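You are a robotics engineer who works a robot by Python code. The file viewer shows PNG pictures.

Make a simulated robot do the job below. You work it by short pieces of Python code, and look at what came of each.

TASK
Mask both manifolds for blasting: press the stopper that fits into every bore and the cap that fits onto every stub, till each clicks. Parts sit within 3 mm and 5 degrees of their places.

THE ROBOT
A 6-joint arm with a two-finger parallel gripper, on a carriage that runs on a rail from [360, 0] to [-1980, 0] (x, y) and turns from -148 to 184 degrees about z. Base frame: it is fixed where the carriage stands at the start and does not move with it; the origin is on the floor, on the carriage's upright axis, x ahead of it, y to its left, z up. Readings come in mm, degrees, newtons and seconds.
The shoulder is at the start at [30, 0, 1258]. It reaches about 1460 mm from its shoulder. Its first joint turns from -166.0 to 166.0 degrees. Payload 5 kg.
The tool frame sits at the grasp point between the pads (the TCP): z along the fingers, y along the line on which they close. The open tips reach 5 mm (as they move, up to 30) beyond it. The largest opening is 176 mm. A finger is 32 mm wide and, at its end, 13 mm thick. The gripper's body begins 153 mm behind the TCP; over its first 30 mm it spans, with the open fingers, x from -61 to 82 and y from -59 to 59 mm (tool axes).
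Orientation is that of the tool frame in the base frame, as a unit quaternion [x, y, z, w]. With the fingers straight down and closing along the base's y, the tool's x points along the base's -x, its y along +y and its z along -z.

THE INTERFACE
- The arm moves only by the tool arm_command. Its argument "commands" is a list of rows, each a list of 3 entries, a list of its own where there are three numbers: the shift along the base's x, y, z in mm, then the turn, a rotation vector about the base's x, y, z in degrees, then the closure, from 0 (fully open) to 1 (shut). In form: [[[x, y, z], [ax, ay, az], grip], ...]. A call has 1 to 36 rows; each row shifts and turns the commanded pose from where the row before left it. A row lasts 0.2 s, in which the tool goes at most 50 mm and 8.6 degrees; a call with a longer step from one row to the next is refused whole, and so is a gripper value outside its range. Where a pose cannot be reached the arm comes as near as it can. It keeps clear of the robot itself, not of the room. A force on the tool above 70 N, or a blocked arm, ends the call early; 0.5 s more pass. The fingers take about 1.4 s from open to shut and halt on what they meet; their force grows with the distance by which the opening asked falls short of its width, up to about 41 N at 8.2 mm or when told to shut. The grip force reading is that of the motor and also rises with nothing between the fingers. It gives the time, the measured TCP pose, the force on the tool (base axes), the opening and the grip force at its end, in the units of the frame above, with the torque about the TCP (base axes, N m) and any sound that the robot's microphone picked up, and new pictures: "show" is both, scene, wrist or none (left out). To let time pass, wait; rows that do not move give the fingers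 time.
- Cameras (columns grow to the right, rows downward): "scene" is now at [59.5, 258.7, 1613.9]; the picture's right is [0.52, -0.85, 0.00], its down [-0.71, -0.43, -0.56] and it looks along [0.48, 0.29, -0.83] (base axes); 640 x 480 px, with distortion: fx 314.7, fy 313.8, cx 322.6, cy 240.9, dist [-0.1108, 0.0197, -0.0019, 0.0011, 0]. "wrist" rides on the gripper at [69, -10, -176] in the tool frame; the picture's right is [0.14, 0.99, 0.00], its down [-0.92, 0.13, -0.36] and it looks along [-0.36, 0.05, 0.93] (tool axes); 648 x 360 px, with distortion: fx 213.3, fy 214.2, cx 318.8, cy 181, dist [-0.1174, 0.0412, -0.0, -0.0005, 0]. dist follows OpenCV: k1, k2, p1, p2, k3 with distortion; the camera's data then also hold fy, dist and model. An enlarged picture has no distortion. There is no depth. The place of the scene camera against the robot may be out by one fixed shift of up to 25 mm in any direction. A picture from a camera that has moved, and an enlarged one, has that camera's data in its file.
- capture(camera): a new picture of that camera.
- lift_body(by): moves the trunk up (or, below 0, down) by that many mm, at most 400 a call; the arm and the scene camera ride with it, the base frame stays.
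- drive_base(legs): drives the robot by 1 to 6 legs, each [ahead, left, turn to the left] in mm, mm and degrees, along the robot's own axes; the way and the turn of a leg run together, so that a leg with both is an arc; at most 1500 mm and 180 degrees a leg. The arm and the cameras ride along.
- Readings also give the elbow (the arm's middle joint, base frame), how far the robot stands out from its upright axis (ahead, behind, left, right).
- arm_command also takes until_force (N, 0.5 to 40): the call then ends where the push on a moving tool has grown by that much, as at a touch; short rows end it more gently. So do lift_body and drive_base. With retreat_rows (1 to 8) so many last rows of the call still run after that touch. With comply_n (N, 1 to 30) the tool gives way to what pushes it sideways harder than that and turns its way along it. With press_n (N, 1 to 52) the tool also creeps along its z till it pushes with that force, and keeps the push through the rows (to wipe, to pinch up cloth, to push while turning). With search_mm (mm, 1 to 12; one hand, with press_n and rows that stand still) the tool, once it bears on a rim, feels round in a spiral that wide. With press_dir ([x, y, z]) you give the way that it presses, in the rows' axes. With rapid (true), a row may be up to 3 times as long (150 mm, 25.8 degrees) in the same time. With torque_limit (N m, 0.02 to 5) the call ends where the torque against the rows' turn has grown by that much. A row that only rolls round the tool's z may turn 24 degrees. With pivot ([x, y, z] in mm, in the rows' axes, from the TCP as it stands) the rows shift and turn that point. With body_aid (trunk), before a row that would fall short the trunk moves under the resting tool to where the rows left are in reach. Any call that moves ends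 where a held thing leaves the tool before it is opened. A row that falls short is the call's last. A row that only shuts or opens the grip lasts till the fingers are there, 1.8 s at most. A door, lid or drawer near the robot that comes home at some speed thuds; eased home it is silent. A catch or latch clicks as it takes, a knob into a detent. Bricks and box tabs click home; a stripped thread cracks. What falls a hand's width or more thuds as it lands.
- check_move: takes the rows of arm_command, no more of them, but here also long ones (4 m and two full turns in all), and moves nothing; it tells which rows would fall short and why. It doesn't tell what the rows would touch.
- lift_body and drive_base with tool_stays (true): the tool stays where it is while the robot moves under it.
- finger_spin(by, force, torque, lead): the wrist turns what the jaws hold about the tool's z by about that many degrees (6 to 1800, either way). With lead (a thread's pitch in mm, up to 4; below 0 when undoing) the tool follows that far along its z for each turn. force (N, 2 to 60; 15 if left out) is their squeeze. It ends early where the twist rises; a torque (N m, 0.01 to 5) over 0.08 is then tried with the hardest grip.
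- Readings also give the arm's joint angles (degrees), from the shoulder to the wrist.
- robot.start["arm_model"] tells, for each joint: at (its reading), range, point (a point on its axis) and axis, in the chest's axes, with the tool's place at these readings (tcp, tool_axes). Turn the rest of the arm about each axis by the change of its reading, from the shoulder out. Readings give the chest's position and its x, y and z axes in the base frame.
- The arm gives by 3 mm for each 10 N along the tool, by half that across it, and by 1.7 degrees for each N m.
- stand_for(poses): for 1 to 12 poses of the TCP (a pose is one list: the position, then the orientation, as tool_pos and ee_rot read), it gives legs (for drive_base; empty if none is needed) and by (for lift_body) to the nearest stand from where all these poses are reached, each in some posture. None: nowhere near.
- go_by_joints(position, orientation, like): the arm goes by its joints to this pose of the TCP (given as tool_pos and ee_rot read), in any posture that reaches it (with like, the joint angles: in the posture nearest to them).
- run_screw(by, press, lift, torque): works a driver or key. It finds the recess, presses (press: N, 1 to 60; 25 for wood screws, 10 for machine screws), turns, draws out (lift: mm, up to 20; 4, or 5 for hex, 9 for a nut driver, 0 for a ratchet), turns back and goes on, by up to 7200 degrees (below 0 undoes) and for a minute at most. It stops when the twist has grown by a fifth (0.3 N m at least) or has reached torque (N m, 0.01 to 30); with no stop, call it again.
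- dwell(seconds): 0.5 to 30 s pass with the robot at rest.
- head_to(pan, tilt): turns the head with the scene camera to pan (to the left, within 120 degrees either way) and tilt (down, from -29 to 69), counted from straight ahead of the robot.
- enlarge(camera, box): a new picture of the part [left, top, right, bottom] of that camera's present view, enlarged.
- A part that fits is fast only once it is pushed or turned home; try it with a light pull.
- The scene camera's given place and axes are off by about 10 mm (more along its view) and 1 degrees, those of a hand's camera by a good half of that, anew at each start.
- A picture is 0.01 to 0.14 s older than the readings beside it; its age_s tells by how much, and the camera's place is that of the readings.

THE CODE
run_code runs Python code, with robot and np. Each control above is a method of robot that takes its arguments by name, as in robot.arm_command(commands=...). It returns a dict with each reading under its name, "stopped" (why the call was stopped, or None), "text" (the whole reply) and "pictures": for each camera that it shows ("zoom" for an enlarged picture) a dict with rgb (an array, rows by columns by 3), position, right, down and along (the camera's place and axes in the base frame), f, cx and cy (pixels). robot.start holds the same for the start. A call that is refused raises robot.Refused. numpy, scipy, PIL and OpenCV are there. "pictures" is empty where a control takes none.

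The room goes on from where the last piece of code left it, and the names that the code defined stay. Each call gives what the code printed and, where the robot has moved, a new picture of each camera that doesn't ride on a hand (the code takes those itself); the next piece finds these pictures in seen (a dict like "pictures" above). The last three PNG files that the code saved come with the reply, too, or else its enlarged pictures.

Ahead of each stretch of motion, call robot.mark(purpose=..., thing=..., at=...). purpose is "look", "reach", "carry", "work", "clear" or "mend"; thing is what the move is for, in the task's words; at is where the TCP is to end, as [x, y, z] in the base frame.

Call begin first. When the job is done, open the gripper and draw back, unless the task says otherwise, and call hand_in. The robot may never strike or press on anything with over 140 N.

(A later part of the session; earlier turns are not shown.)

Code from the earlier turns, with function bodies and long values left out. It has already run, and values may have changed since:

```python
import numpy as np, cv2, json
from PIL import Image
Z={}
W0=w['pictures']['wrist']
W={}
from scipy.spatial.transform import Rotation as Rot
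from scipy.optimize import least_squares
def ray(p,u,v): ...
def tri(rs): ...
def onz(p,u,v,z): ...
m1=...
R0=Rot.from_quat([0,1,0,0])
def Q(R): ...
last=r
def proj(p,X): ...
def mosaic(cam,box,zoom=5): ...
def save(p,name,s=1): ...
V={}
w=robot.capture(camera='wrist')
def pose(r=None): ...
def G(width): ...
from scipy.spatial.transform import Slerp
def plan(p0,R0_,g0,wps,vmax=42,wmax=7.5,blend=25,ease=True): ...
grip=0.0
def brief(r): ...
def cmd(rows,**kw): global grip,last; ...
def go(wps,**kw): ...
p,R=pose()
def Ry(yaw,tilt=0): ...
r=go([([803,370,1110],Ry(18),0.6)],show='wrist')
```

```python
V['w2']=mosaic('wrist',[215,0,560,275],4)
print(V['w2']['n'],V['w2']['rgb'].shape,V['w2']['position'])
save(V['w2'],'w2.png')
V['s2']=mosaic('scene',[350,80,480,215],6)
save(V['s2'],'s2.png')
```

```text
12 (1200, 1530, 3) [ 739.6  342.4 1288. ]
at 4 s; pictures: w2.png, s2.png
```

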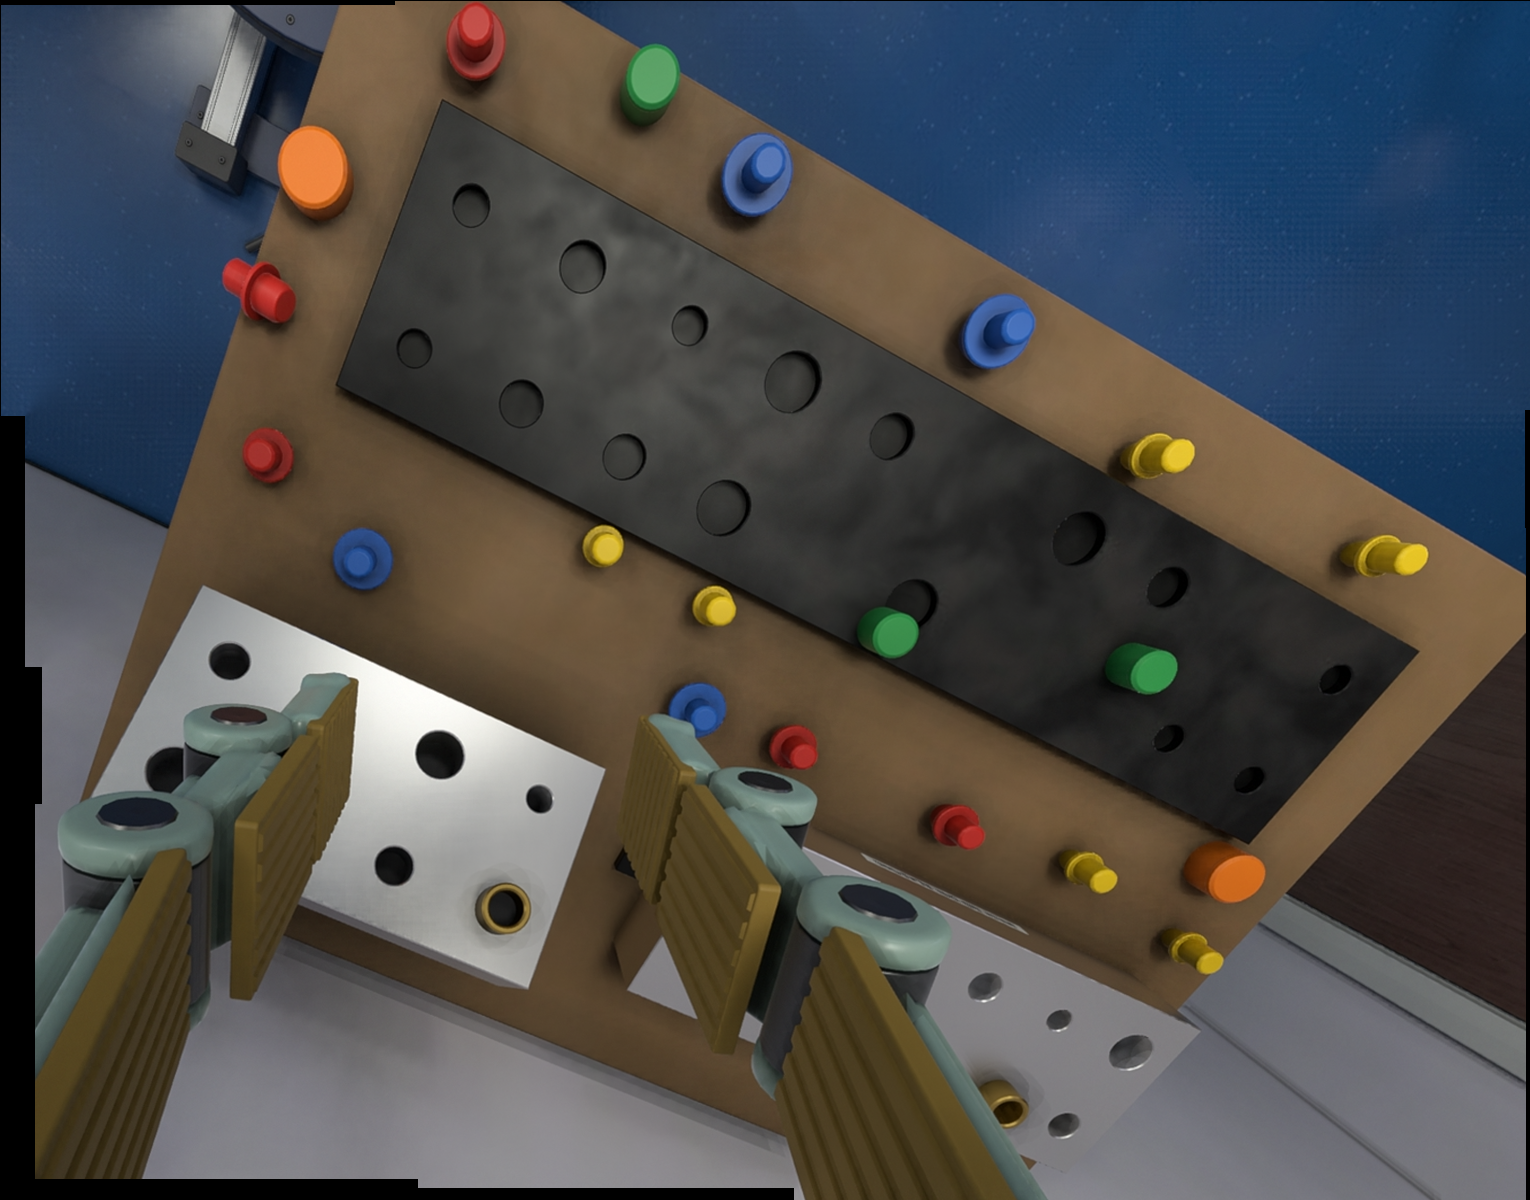

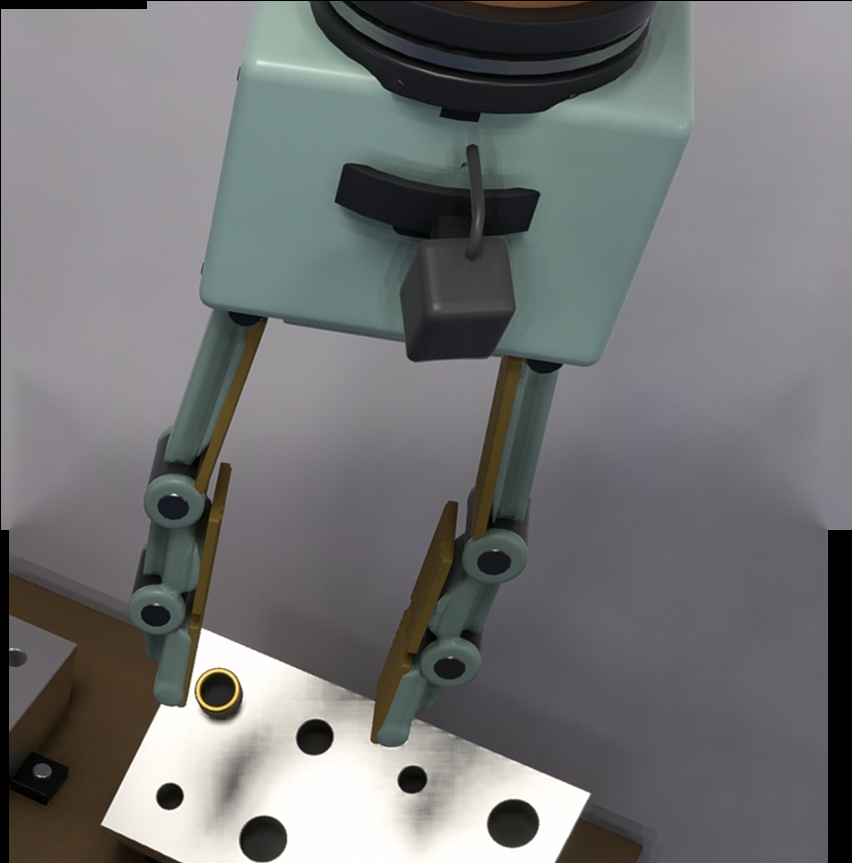

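```python
r=go([([792,485,1005],Ry(32),G(28))],show='wrist')
save(r['pictures']['wrist'],'w.png',2)
V['w3']=mosaic('wrist',[120,0,560,300],4)
print(V['w3']['n'],V['w3']['rgb'].shape,V['w3']['position'])
save(V['w3'],'w3.png')
```

```text
t 5.6 pos [792.3, 483.5, 1006.1] rot [-0.278, 0.96, -0.001, 0.0] F [0.3, 1.1, -0.2] T [0.06, -0.04, -0.01] w 28.2 gf 0.0 stop None {"joints allow a turn about the tool's z of": [160.0, -180.0]}
20 (1304, 1940, 3) [ 738.9  438.4 1182.4]
at 6 s; pictures: scene, w.png, w3.png
```

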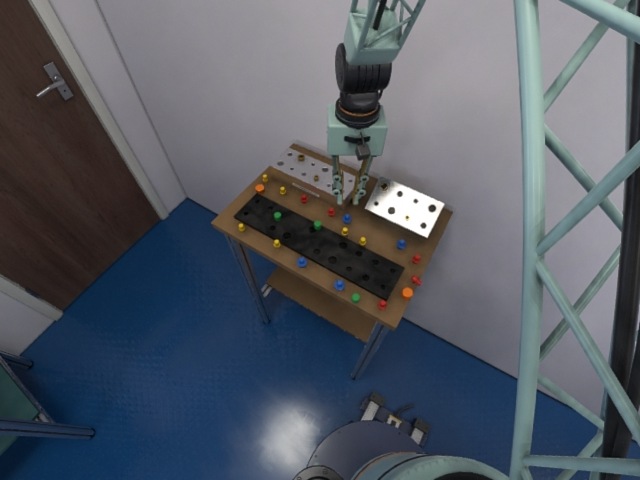

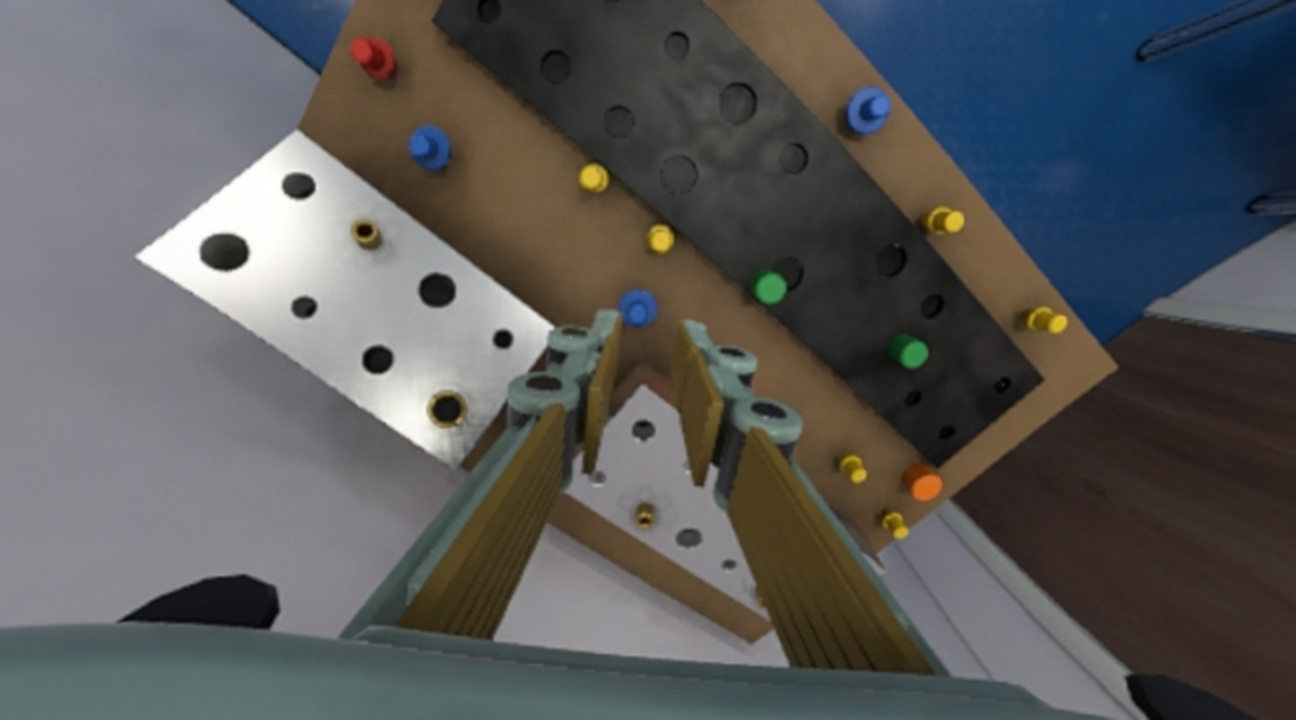

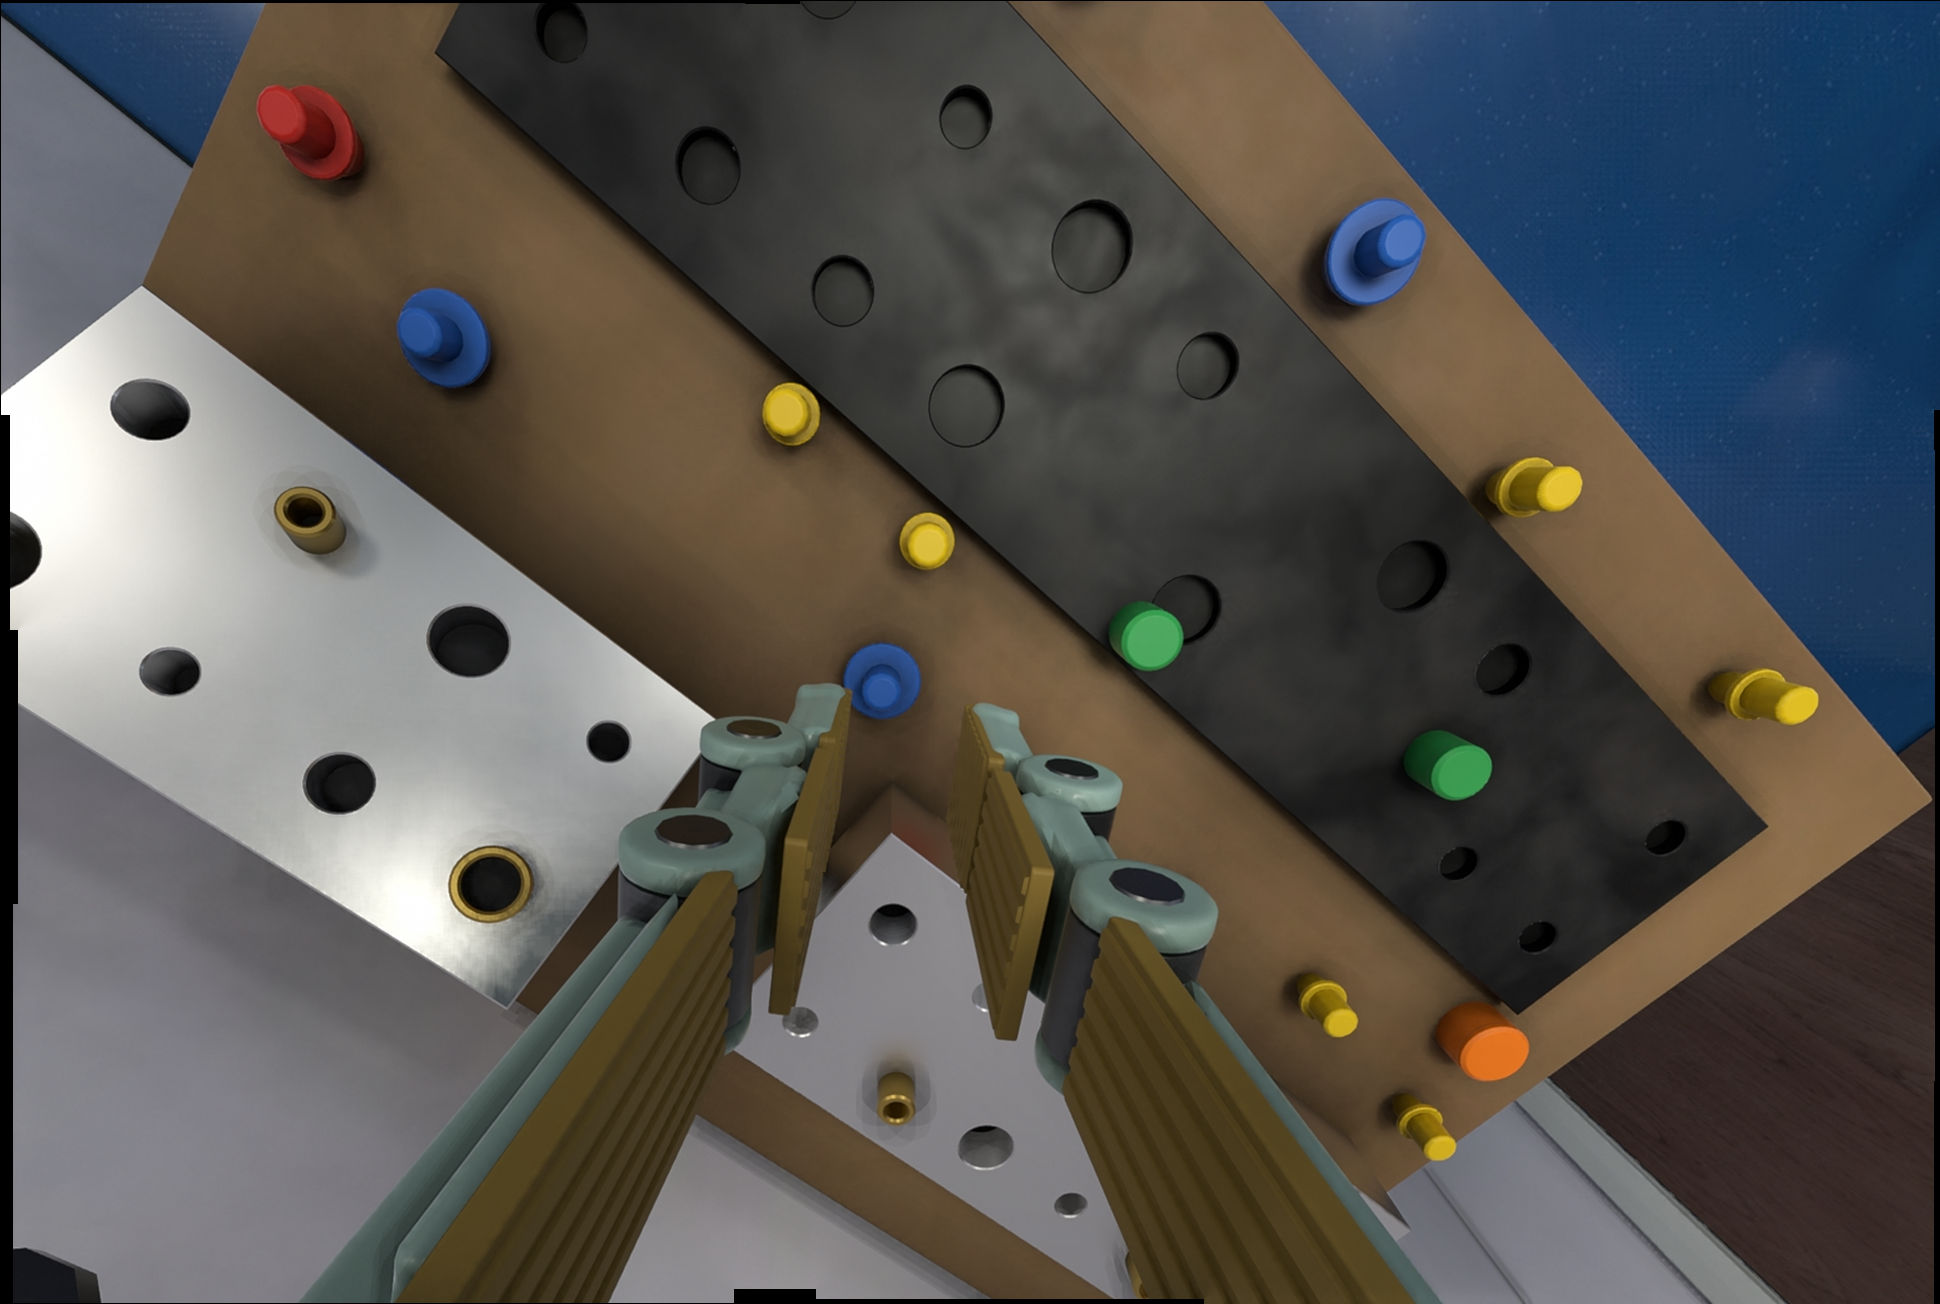

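```python
OBS={}
OBS['w1']={'hF1':(312,240),'hF2':(405,253),'hF3':(498,267),'hF4':(590,280),'hF5':(681,294),'hF7':(861,320),'hF8':(950,333),'hF10':(1126,359),
'hB1':(285,356),'hB2':(375,368),'hB3':(463,381),'hB4':(552,393),'hB9':(982,454),'hB10':(1066,466),
'matFR':(278,175),'matBR':(227,402),'matFL':(1200,313),'matBL':(1081,520),
'Nf4':(219,627),'Nf3':(313,631),'Nf2':(389,650),'Nf1':(474,660),'Nb4':(214,719),'Nb3':(302,730),'NFR':(179,579),'NFL':(514,623),'NBR':(167,761),
'Mf6':(651,677),'Mf5':(727,686),'Mf4':(821,702),'Mf3':(876,706),'Mf2':(950,715),'Mf1':(1023,725),'Mb6':(616,759),'Mb5':(705,776),'Mb4':(761,777),'Mb3':(833,787),'Mb2':(926,803),'Mb1':(975,804),'MFR':(631,629),'MFL':(1085,688),
'r4':(309,118),'g3':(443,102),'b4':(549,132),'b3':(778,181),'y4':(940,232),'y3':(1175,243),'o2':(195,255),'r3':(190,470),'b2':(278,524),'y6':(472,454),'y5':(573,472),'b1':(575,560),'r2':(666,566),'r1':(825,587),'y2':(955,589),'y1':(1073,630),'o1':(1079,552),'g2':(725,447),'g1':(962,406),'tabFR':(200,50),'tabBR':(65,809),'tabBL':(905,912)}
OBS['w2']={'hF1':(471,205),'hF2':(582,266),'hF3':(689,325),'hF4':(792,381),'hF5':(891,436),'hF7':(1079,538),'hF8':(1167,586),'hF10':(1335,679),
'hB1':(414,348),'hB2':(521,403),'hB3':(624,456),'hB4':(723,507),'hB9':(1169,738),'hB10':(1249,779),
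'matFR':(442,100),'matBR':(336,385),'matFL':(1419,651),'matBL':(1250,843),
'Nf4':(229,661),'Nf2':(440,754),'Nf1':(539,799),'Nb2':(394,866),'Nb1':(505,908),'NFR':(203,586),'NFL':(605,769),'NBL':(528,989),
'Mf3':(985,987),'Mf2':(1059,1020),'Mf1':(1131,1052),'Mb1':(1063,1125),'MFL':(1200,1029),'MBR':(628,989),
'r4':(476,23),'g3':(654,75),'b4':(769,160),'b3':(1018,325),'y4':(1178,455),'y3':(1410,558),'o2':(312,167),'r3':(260,454),'b2':(358,562),'y6':(603,547),'y5':(718,610),'b1':(703,718),'r2':(802,755),'r1':(970,835),'y2':(1103,879),'y1':(1210,962),'o1':(1233,878),'g2':(894,635),'g1':(1153,673)}
OBS['w3']={'hF3':(965,117),'hF4':(1092,246),'hF5':(1207,365),'hF7':(1412,575),'hF8':(1503,668),'hF10':(1665,837),
'hB2':(708,165),'hB3':(843,290),'hB4':(966,405),'hB9':(1458,863),'hB10':(1537,937),
'matBR':(435,53),'matFL':(1768,826),'matBL':(1518,1014),'tabFL':(1932,799),
'Nf4':(150,409),'Nf3':(304,510),'Nf2':(468,640),'Nf1':(608,741),'Nb3':(170,671),'Nb2':(339,783),'Nb1':(490,884),'NFR':(142,286),'NBL':(508,1007),
'Mf6':(893,924),'Mb6':(800,1021),'Mb5':(897,1109),'Mb4':(986,1147),'Mb3':(1070,1204),'MFR':(891,833),
'b3':(1402,239),'y4':(1560,488),'y3':(1796,704),'r3':(281,112),'b2':(419,331),'y6':(786,412),'y5':(927,546),'b1':(882,691),'y2':(1340,1020),'y1':(1440,1147),'o1':(1494,1053),'g2':(1152,639),'g1':(1461,771)}
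OBS['s1']={'hF1':(1097,936),'hF2':(992,879),'hF3':(890,825),'hF4':(792,772),'hF5':(697,721),'hF7':(517,624),'hF8':(431,578),'hF10':(267,490),
'hB1':(1152,837),'hB2':(1050,784),'hB3':(950,733),'hB4':(854,683),'hB9':(418,458),'hB10':(339,417),
'matFR':(1121,1015),'matBR':(1229,819),'matFL':(194,507),
'Nf4':(1343,562),'Nf3':(1243,514),'Nf2':(1148,473),'Nf1':(1054,431),'Nb4':(1398,458),'Nb3':(1297,414),'Nb2':(1199,371),'Nb1':(1103,325),'NFR':(1367,636),'NFL':(987,459),'NBL':(1085,263),'NBR':(1474,429),
'Mf6':(848,356),'Mf5':(769,320),'Mf4':(693,268),'Mf3':(619,251),'Mf2':(547,218),'Mf1':(477,186),'Mb6':(899,292),'Mb5':(823,241),'Mb4':(747,225),'Mb3':(674,192),'Mb2':(602,144),'Mb1':(534,130),'MFR':(861,407),'MFL':(415,201),'MBR':(962,280),
'r4':(1100,1031),'g3':(932,996),'b4':(835,907),'b3':(606,769),'y4':(455,660),'y3':(238,562),'o2':(1247,968),'r3':(1307,752),'b2':(1215,660),'y6':(976,646),'y5':(867,588),'b1':(880,505),'r2':(784,466),'r1':(619,386),'y2':(491,339),'y1':(383,263),'o1':(352,334),'g2':(702,552),'g1':(461,501),'tabBR':(1528,482),'tabFL':(53,544),'tabBL':(556,63)}
# start views
def addview(name,p,cam,tp,tq):
    q=dict(p);q.update(cam=cam,tp=np.array(tp,float),tq=np.array(tq,float));V[name]=q
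for k in W: addview('w0'+k,W[k],'wrist',robot.start['tool_pos'],robot.start['ee_rot'])
for k in Z: addview('s0'+k,Z[k],'scene',robot.start['tool_pos'],robot.start['ee_rot'])
OBS['w0a']={'hF1':(260,156),'hF2':(324,164),'hF3':(388,172),'hF4':(452,180),'hF5':(515,188),'hB1':(244,223),'hB2':(306,231),'hB3':(368,239),'matFR':(234,116),'matBR':(207,247),'tabFR':(179,40),'o2':(180,168),'g3':(343,82),'r4':(251,97),'b2':(241,330)}
OBS['w0b']={'NFR':(171,116),'NFL':(398,142),'NBL':(399,274),'Nf4':(198,151),'Nb4':(193,218),'Nb3':(253,225),'Nb2':(311,231),'Nf2':(313,164),'Nf1':(370,171),'Nf3':(260,159),'Nb1':(377,240),'MBR':(440,242),'Mb6':(472,223),'tabBR':(102,233)}
OBS['w0c']={'hF4':(38,112),'hF5':(100,120),'hF7':(221,136),'hF8':(281,144),'hF10':(401,159),'hB9':(309,213),'hB10':(367,220),'matFL':(447,130),'tabFL':(526,75)}
OBS['s0m1']={'M'+k:v for k,v in m1.items()}
OBS['s0m2']={'NFR':(427,396),'NFL':(102,264),'NBL':(185,98),'Nf4':(407,335),'Nb4':(452,247),'Nb3':(367,215),'Nb2':(283,183),'Nf2':(240,269),'Nf1':(160,237),'Nf3':(323,295),'Nb1':(202,146),'tabBR':(545,294)}
OBS['s0a']={'hF10':(217,261),'hF8':(366,329),'hF7':(444,365),'hF5':(606,439),'hB10':(273,204),'hB9':(345,236),'tabFL':(33,307),'matFL':(154,274)}
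OBS['s0c']={'hF1':(276,277),'hF2':(184,235),'hF3':(94,194),'hB1':(318,203),'hB2':(227,163),'hB3':(140,124),'hB4':(54,86),'matBR':(381,190)}
def station(n): return n[:2] if n[:2] in('w0','s0') else n
def Rcam(p): 
    return Rot.from_matrix(np.array([p['right'],p['down'],p['along']]).T)
# nominal mount, from all wrist views
ws=[V[n] for n in ('w0a','w1','w2','w3')]
for p in ws:
    Rt_=Rot.from_quat(p['tq']);print(Rt_.inv().apply(p['position']-p['tp']),(Rt_.inv()*Rcam(p)).as_rotvec(degrees=True))
```

```text
[  69.9  -10.4 -175.2] [-17.49 -15.19  81.  ]
[  69.72   -8.66 -176.8 ] [-17.38 -15.2   81.09]
[  70.04  -10.13 -177.51] [-17.64 -15.14  80.94]
[  69.33   -9.93 -176.24] [-17.62 -15.21  81.11]
at 6 s; pictures: none, as the robot has not moved
```

```python
from scipy.sparse import lil_matrix
TN=np.array([69.5,-9.9,-176.3]);RN=Rot.from_rotvec([-17.53,-15.19,81.04],degrees=True)
def toolprior(p):
    # mean of the two independent readings of the tool pose
    Ra=Rot.from_quat(p['tq']);Rb=Rcam(p)*RN.inv()
    Rm=Rot.concatenate([Ra,Rb]).mean(weights=[0.35,0.65])
    return (p['tp']+p['position']-Rm.apply(TN))/2,Rm
def BA(OBS,groups=None,verbose=True,sig=1.0,fs=0.003):
    sts=sorted({station(n) for n in OBS});rep={station(n):V[n] for n in OBS}
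    names=sorted({k for o in OBS.values() for k in o})
    X0={}
    for k in names:
        rs=[ray(V[n],*OBS[n][k]) for n in OBS if k in OBS[n]]
        if len({station(n) for n in OBS if k in OBS[n]})>=2: X0[k]=tri(rs)[0]
    names=list(X0);ix={k:i for i,k in enumerate(names)}
    pri={s:(toolprior(rep[s]) if rep[s]['cam']=='wrist' else (np.array(rep[s]['position'],float),Rcam(rep[s]))) for s in sts}
    ns=len(sts)
    ob={n:(np.array([ix[k] for k in OBS[n] if k in ix]),np.array([OBS[n][k] for k in OBS[n] if k in ix],float)) for n in OBS}
    def cams(x):
        tm=TN+x[:3];Rm=RN*Rot.from_rotvec(x[3:6],degrees=True);C={}
        for i,s in enumerate(sts):
            d=x[8+6*i:14+6*i];p,R=pri[s];p=p+d[:3];R=Rot.from_rotvec(d[3:],degrees=True)*R
            C[s]=(p+R.apply(tm),R*Rm,1+x[6]) if rep[s]['cam']=='wrist' else (p,R,1+x[7])
        return C
    def res(x,split=False):
        C=cams(x);X=x[8+6*ns:].reshape(-1,3);out=[];det={}
        for n,(I,uv) in ob.items():
            c,R,k=C[station(n)];Y=R.inv().apply(X[I]-c);p=V[n]
            e=np.stack([k*p['f']*Y[:,0]/Y[:,2]+p['cx'],k*p['f']*Y[:,1]/Y[:,2]+p['cy']],1)-uv
            det[n]=e;out.append(e.ravel()/sig)
        if split: return det
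        out+=[x[:3]/6,x[3:6]/0.7,x[6:8]/fs]
        for i,s in enumerate(sts):
            d=x[8+6*i:14+6*i]
            out+=[d[:3]/0.4,d[3:]/0.06] if rep[s]['cam']=='wrist' else [d[:3]/25,d[3:]/2]
        for g in groups or []:
            z_=X[[ix[k] for k in g if k in ix],2];out.append((z_-z_.mean())/0.15)
        return np.concatenate(out)
    x0=np.r_[np.zeros(8+6*ns),np.array([X0[k] for k in names]).ravel()]
    s=least_squares(res,x0,loss='soft_l1',f_scale=2,x_scale='jac')
    x=s.x;X=dict(zip(names,x[8+6*ns:].reshape(-1,3)))
    cov=np.linalg.inv(s.jac.T@s.jac)
    if verbose:
        print('mount',x[:6],'+-',np.sqrt(np.diag(cov))[:6],'f',x[6:8]*100)
        for i,s_ in enumerate(sts): print(s_,x[8+6*i:14+6*i])
        for n,e in res(x,True).items():
            m=np.linalg.norm(e,axis=1);print(n,round(np.sqrt((m**2).mean()),2),[(names[ob[n][0][j]],e[j].round(1).tolist()) for j in np.where(m>2.5)[0]])
    return x,X,cams(x)
x,X,C=BA(OBS)
for k in X: print(k,X[k])
```

```text
mount [ 0.14 -0.44  0.23  0.23 -0.85  0.48] +- [2.31 2.28 5.68 0.14 0.14 0.16] f [-0.04  0.05]
s0 [-15.71  -4.66   2.86  -0.66  -0.3    0.07]
s1 [-15.21  -7.49   0.68  -0.54  -0.34   0.16]
w0 [ 0.03 -0.06 -0.02 -0.02  0.04 -0.03]
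w1 [-0.08  0.14  0.14  0.    0.01 -0.01]
w2 [ 0.11 -0.11 -0.11  0.04 -0.04  0.02]
w3 [-0.06  0.04 -0.01 -0.01 -0.01  0.02]
w1 0.77 []
w2 0.92 [('y6', [3.1, 1.4]), ('o1', [3.2, 0.1])]
w3 0.52 []
s1 0.66 []
w0a 1.17 [('matBR', [-0.9, 2.7])]
w0b 0.75 []
w0c 0.75 []
s0m1 0.61 []
s0m2 0.75 []
s0a 0.66 []
s0c 0.49 []
MBR [929.12 510.34 927.14]
MFL [827.44 779.48 926.22]
MFR [827.4  511.22 926.05]
Mb1 [905.66 758.46 925.51]
Mb2 [904.2  712.6  939.02]
Mb3 [905.73 668.81 925.31]
Mb4 [905.25 623.53 925.63]
Mb5 [904.59 578.31 938.49]
Mb6 [905.09 533.29 925.95]
Mf1 [853.63 758.52 925.83]
Mf2 [853.45 713.44 926.01]
Mf3 [853.62 668.79 925.71]
Mf4 [852.81 623.53 938.27]
Mf5 [853.15 578.74 925.96]
Mf6 [853.16 533.45 925.91]
NBL [918.81 446.63 980.85]
NBR [919.46 255.37 979.36]
NFL [833.11 446.03 924.06]
NFR [833.45 255.05 922.63]
Nb1 [890.71 422.69 976.8 ]
Nb2 [897.07 374.8  967.62]
Nb3 [896.82 326.62 967.61]
Nb4 [896.96 278.55 967.31]
Nf1 [854.08 422.75 938.27]
Nf2 [854.17 374.69 938.07]
Nf3 [846.92 326.57 948.06]
Nf4 [854.   278.72 938.02]
b1 [796.9  481.85 903.02]
b2 [799.64 308.99 903.07]
b3 [604.66 511.   904.29]
b4 [599.51 392.77 905.02]
g1 [691.52 652.81 904.83]
g2 [727.07 538.63 904.06]
g3 [590.83 341.33 894.66]
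hB1 [711.41 295.86 886.74]
hB10 [712.11 746.18 887.23]
hB2 [711.39 345.94 886.94]
hB3 [711.45 395.97 886.96]
hB4 [711.49 446.   887.26]
hB9 [712.01 696.32 887.07]
hF1 [655.24 295.97 887.12]
hF10 [656.07 746.55 887.09]
hF2 [655.3  345.84 887.27]
hF3 [655.5  396.07 886.81]
hF4 [655.42 446.13 887.1 ]
hF5 [655.64 496.26 887.1 ]
hF7 [655.68 596.14 887.37]
hF8 [655.69 646.03 887.41]
matBL [738.68 769.38 888.73]
matBR [738.36 270.85 885.49]
matFL [629.34 771.16 887.01]
matFR [628.48 271.44 885.83]
o1 [756.34 771.26 894.22]
o2 [671.09 235.92 894.37]
r1 [793.22 629.51 902.99]
r2 [792.86 532.97 903.88]
r3 [776.42 254.54 903.11]
r4 [608.36 275.84 905.01]
tabBL [1006.53  817.97  876.77]
tabBR [1004.45  221.11  877.41]
tabFL [579.87 820.43 876.31]
tabFR [579.12 221.83 877.17]
y1 [798.66 782.24 904.12]
y2 [784.45 702.07 903.99]
y3 [606.15 718.52 904.31]
y4 [615.71 600.4  904.5 ]
y5 [751.1 462.9 902.8]
y6 [748.72 404.72 902.87]
at 6 s; pictures: none, as the robot has not moved
```

```python
V['w3f']=mosaic('wrist',[275,135,380,250],6)
def crop(p,box,s,name,marks=None):
    l,t,r_,b=[int(v) for v in box]
    M=np.array([[s,0,(-l+0.5)*s-0.5],[0,s,(-t+0.5)*s-0.5]],float)
    im=cv2.warpAffine(p['rgb'],M,(int((r_-l)*s),int((b-t)*s)),flags=cv2.INTER_CUBIC)
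    for m in (marks if marks is not None else []):
        q=(M@np.r_[m[0],m[1],1]);cv2.circle(im,(int(round(q[0]*16)),int(round(q[1]*16))),16,(255,0,255),-1,cv2.LINE_AA,4)
    if name: Image.fromarray(im).save(name)
    return im
print(V['w3f']['rgb'].shape)
save(V['w3f'],'f3.png',2)
a=crop(V['w1f'],[260,40,460,300],4,None);b=crop(V['w1'],[350,690,550,950],4,None)
save(np.hstack([a,b]),'f1.png')
a=crop(V['w2'],[220,660,400,920],4,None);b=crop(V['w2'],[600,690,780,950],4,None)
save(np.hstack([a,b]),'f2.png')
```

```text
(699, 661, 3)
at 6 s; pictures: f3.png, f1.png, f2.png
```

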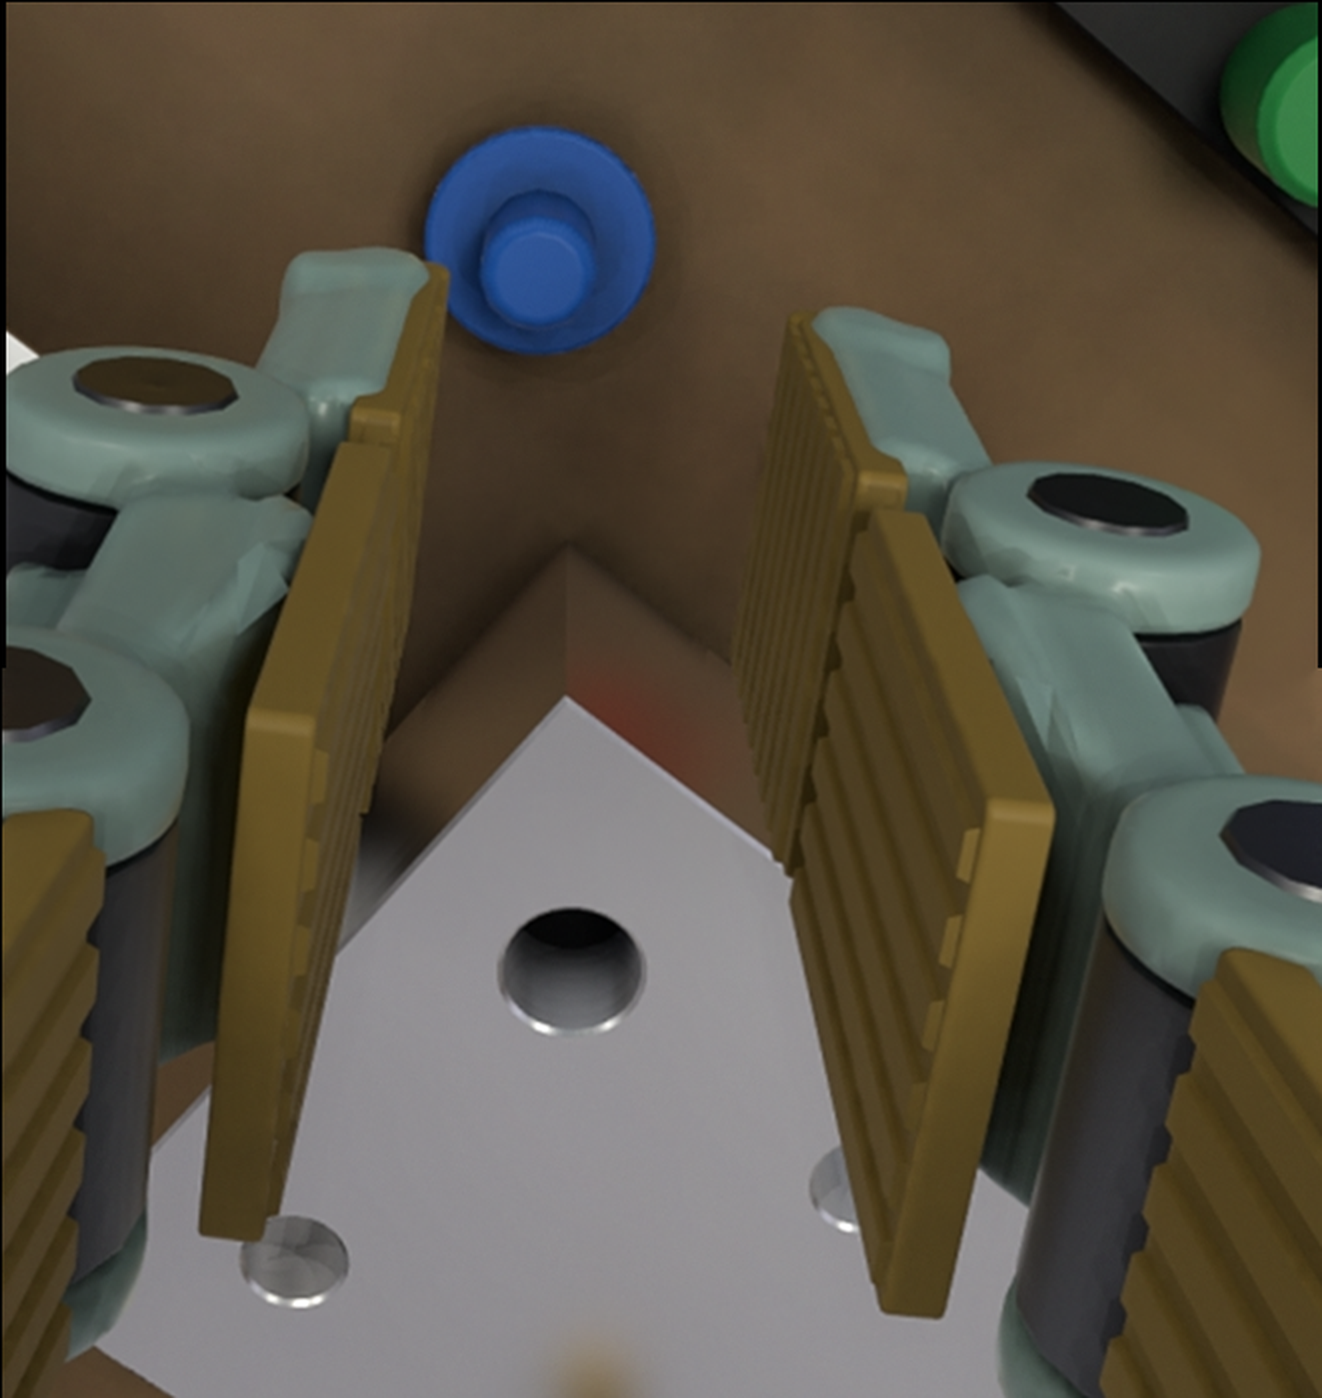

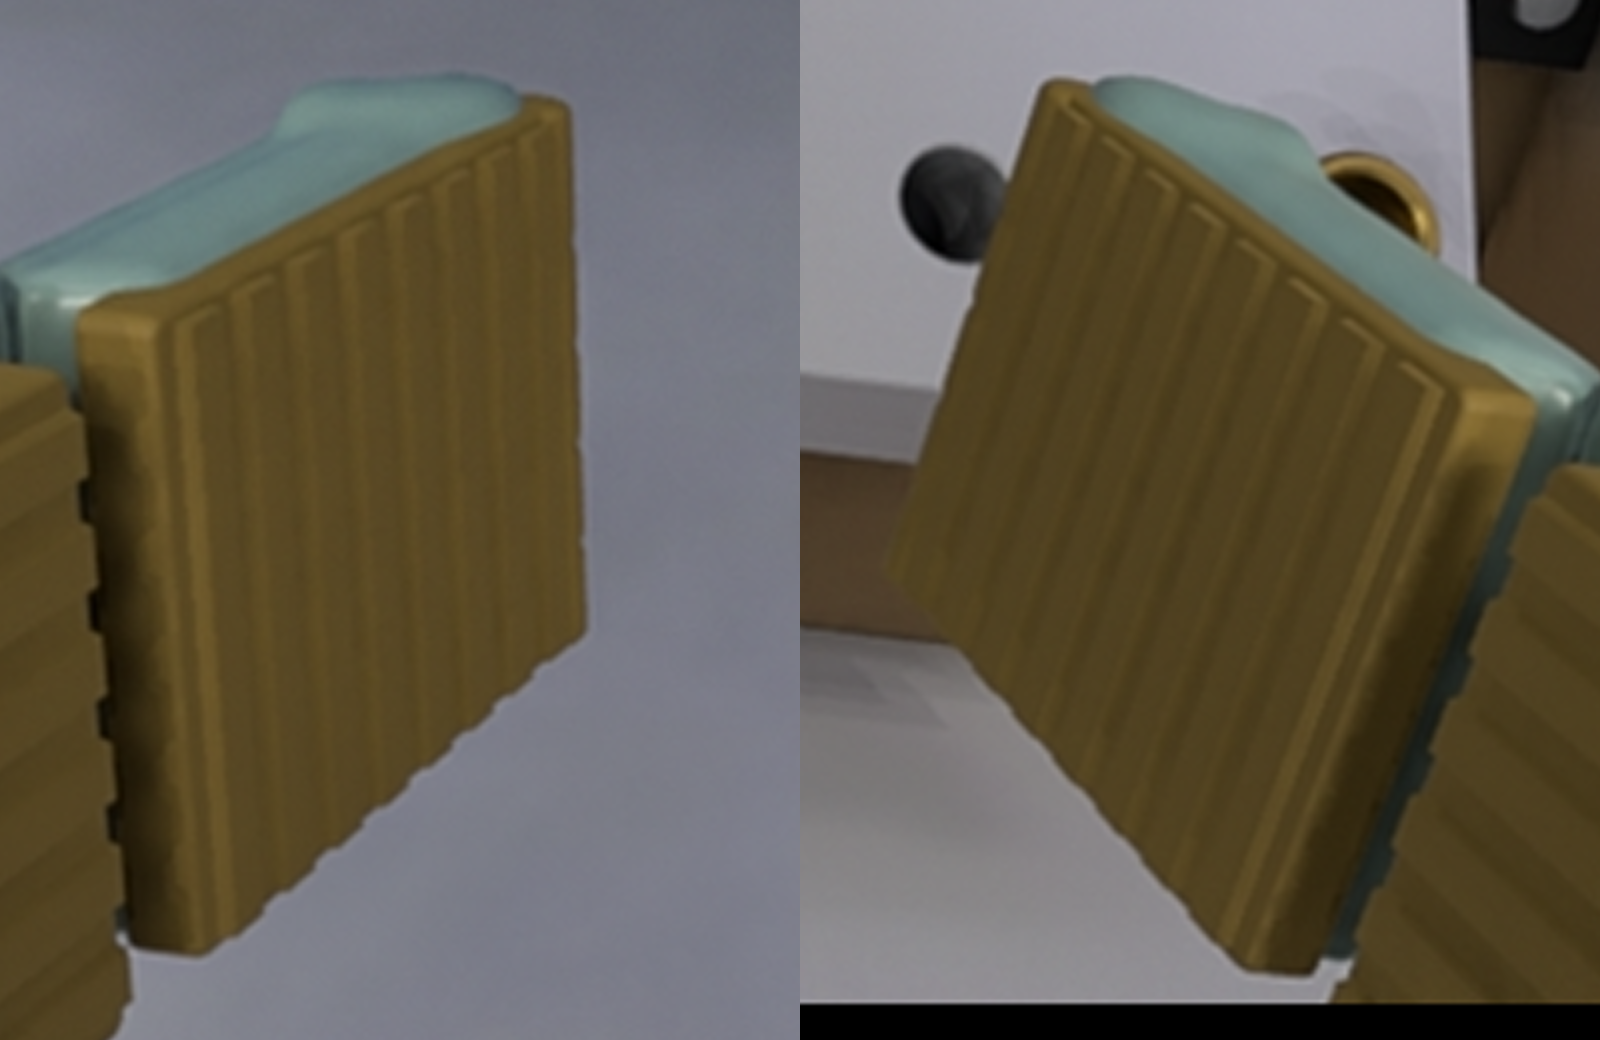

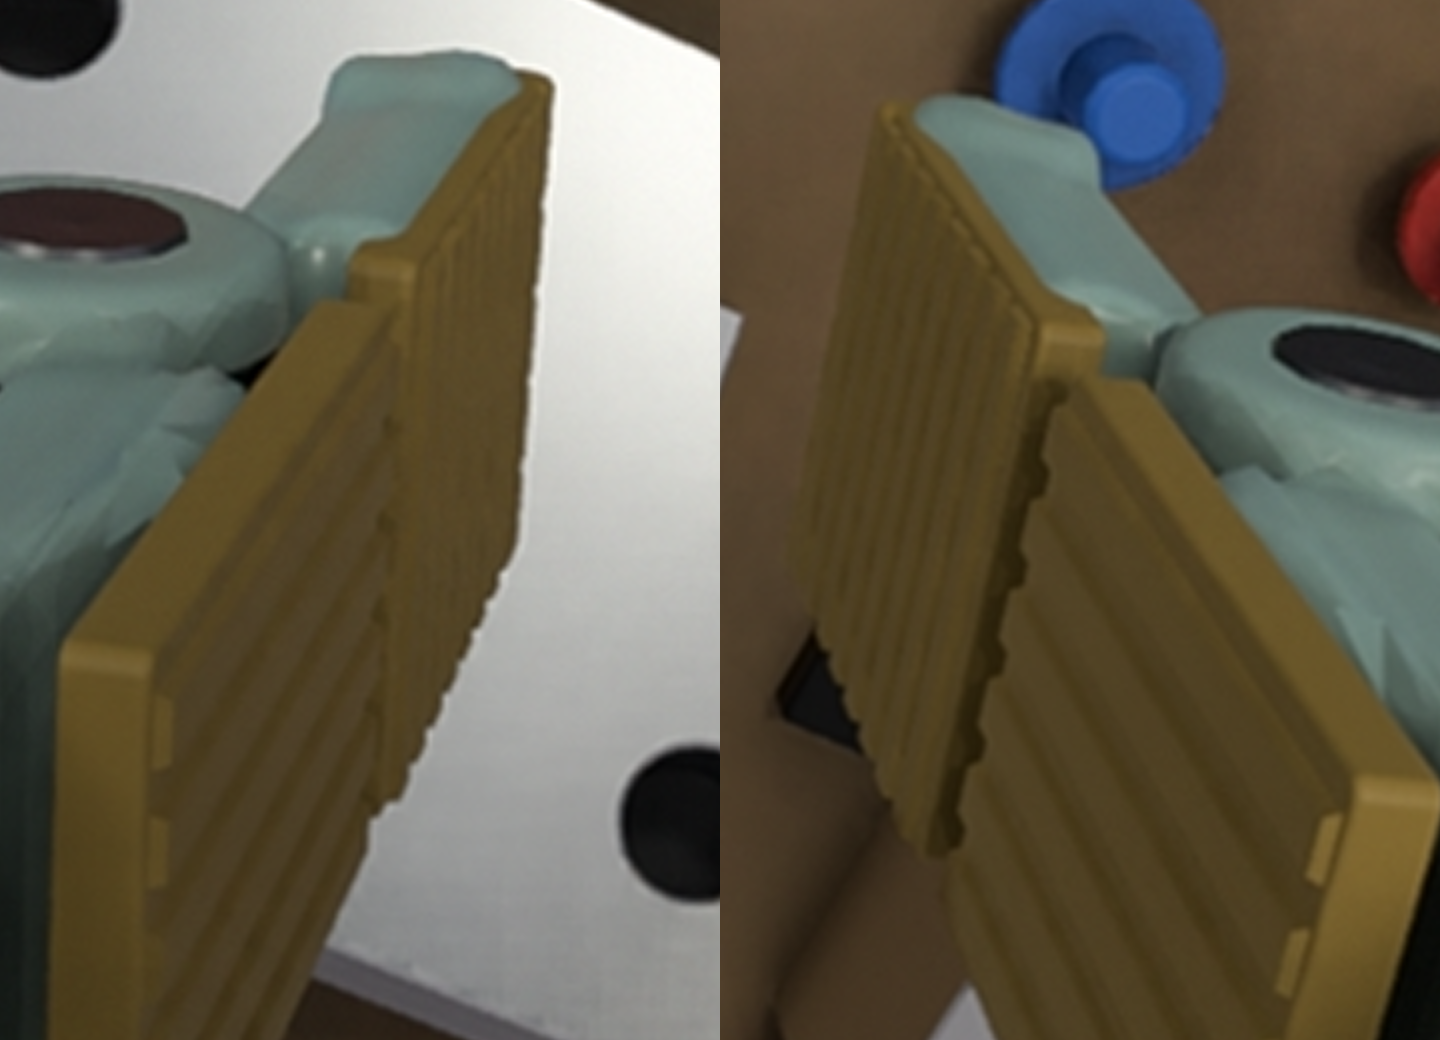

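```python
def uncrop(u,v,l,t,s): return ((u+0.5)/s-0.5+l,(v+0.5)/s-0.5+t)
FO=[] # view, side, xsign, tip?, uv, opening index
def addf(view,side,l,t,s,off,pts,oi):
    for (xs,tip),uv in zip([(1,1),(-1,1),(1,0),(-1,0)],pts):
        if uv: FO.append((view,side,xs,tip,uncrop(uv[0]-off,uv[1],l,t,s),oi))
addf('w1f',-1,260,40,4,0,[(570,100),(586,634),(162,318),(205,957)],0)
addf('w1',1,350,690,4,800,[(1045,78),(884,570),(1463,388),(1248,972)],0)
addf('w2',-1,220,660,4,0,[(553,77),(518,545),(413,256),(380,818)],1)
addf('w2',1,600,690,4,720,[(882,100),(793,562),(1043,320),(925,856)],1)
addf('w3f',-1,0,0,2,0,[(448,266),(408,618),(400,409),(366,815)],2)
addf('w3f',1,0,0,2,0,[(790,314),(732,665),(860,471),(782,872)],2)
ops=[175.8,70.3,28.2]
def fres(y,det=False):
    tm=TN+y[:3];Rm=RN*Rot.from_rotvec(y[3:6],degrees=True);hw,dy,L=y[6:9];zt=y[9:12];o=[]
    for view,side,xs,tip,uv,oi in FO:
        P=np.array([xs*hw,side*(ops[oi]/2+dy),zt[oi]-(0 if tip else L)])
        Y=Rm.inv().apply(P-tm);p=V[view]
        o.append([p['f']*Y[0]/Y[2]+p['cx']-uv[0],p['f']*Y[1]/Y[2]+p['cy']-uv[1]])
    o=np.array(o)
    if det: return o
    return np.r_[o.ravel(),(y[3:6]-x[3:6])/0.15,(hw-16)/1,(dy-0.5)/1,(zt[0]-5)/0.1,y[:3]/6]
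s=least_squares(fres,np.r_[x[:6],16,0.5,30,5,30,30])
print(s.x,np.sqrt(np.diag(np.linalg.inv(s.jac.T@s.jac))));print(fres(s.x,True).T)
```

```text
[-1.55 -1.6  -2.93  1.01 -0.86  0.4  15.77  1.17 42.    5.   30.1  30.47] [0.3  0.31 0.36 0.1  0.09 0.04 0.05 0.07 0.23 0.1  0.31 0.29]
[[-0.35 -1.25  1.13  1.11  1.15  2.61  0.51 -0.57 -2.13 -2.94  4.46  2.78  1.57  0.64 -2.89 -3.52 -4.48 -4.82  5.37 -1.45  4.54  4.64 -4.28 -1.78]
 [ 0.03 -1.55 -0.79  0.27  0.12 -0.11 -0.52  0.39  0.33  0.14  2.44  0.87  0.94 -0.76  0.27  0.83 -0.21 -2.57  1.62  4.75 -1.32 -5.07 -1.79  1.09]]
at 6 s; pictures: none, as the robot has not moved
```

```python
def fres(y,det=False):
    tm=TN+y[:3];Rm=RN*Rot.from_rotvec(y[3:6],degrees=True);hw,dy,L=y[6:9];zt=y[9:12];tl=y[12:15];dd=y[15:18];o=[]
    for view,side,xs,tip,uv,oi in FO:
        l=(0 if tip else L)
        P=np.array([xs*hw,side*(ops[oi]/2+dy+dd[oi]+l*np.sin(np.radians(tl[oi]))),zt[oi]-l*np.cos(np.radians(tl[oi]))])
        Y=Rm.inv().apply(P-tm);p=V[view]
        o.append([p['f']*Y[0]/Y[2]+p['cx']-uv[0],p['f']*Y[1]/Y[2]+p['cy']-uv[1]])
    o=np.array(o)
    if det: return o
    return np.r_[o.ravel(),(y[3:6]-x[3:6])/0.15,(hw-16)/0.5,(dy-0.5)/1,(zt[0]-5)/0.1,y[:3]/6,dd/0.7]
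s=least_squares(fres,np.r_[x[:6],16,0.5,30,5,30,30,0,0,0,0,0,0],loss='soft_l1')
print(s.x);print(np.sqrt(np.diag(np.linalg.inv(s.jac.T@s.jac))));print(fres(s.x,True).T)
yf=s.x
```

```text
[ 0.66 -1.83 -0.99  0.29 -0.87  0.39 15.86  0.4  40.    5.   29.95 29.96  2.08  2.28  2.06  0.    0.08 -0.13]
[0.87 0.43 1.9  0.15 0.11 0.05 0.17 0.56 0.55 0.1  0.48 0.48 0.4  0.33 0.26 0.62 0.4  0.47]
[[ 0.43  0.21 -0.57  0.59  0.17  0.58  0.89 -1.21 -0.23 -1.05  0.53 -0.63 -0.06 -1.43  0.61 -0.63  0.37 -0.38  1.49 -5.02  0.23 -0.01 -0.68  1.23]
 [ 1.12  0.36 -0.49 -0.37  0.81  1.04 -0.27 -0.73  0.15  0.79  1.25 -0.76  0.28 -0.69 -0.07 -0.18  0.29 -0.67  0.87  3.58 -2.01 -4.34 -1.67  0.61]]
at 6 s; pictures: none, as the robot has not moved
```

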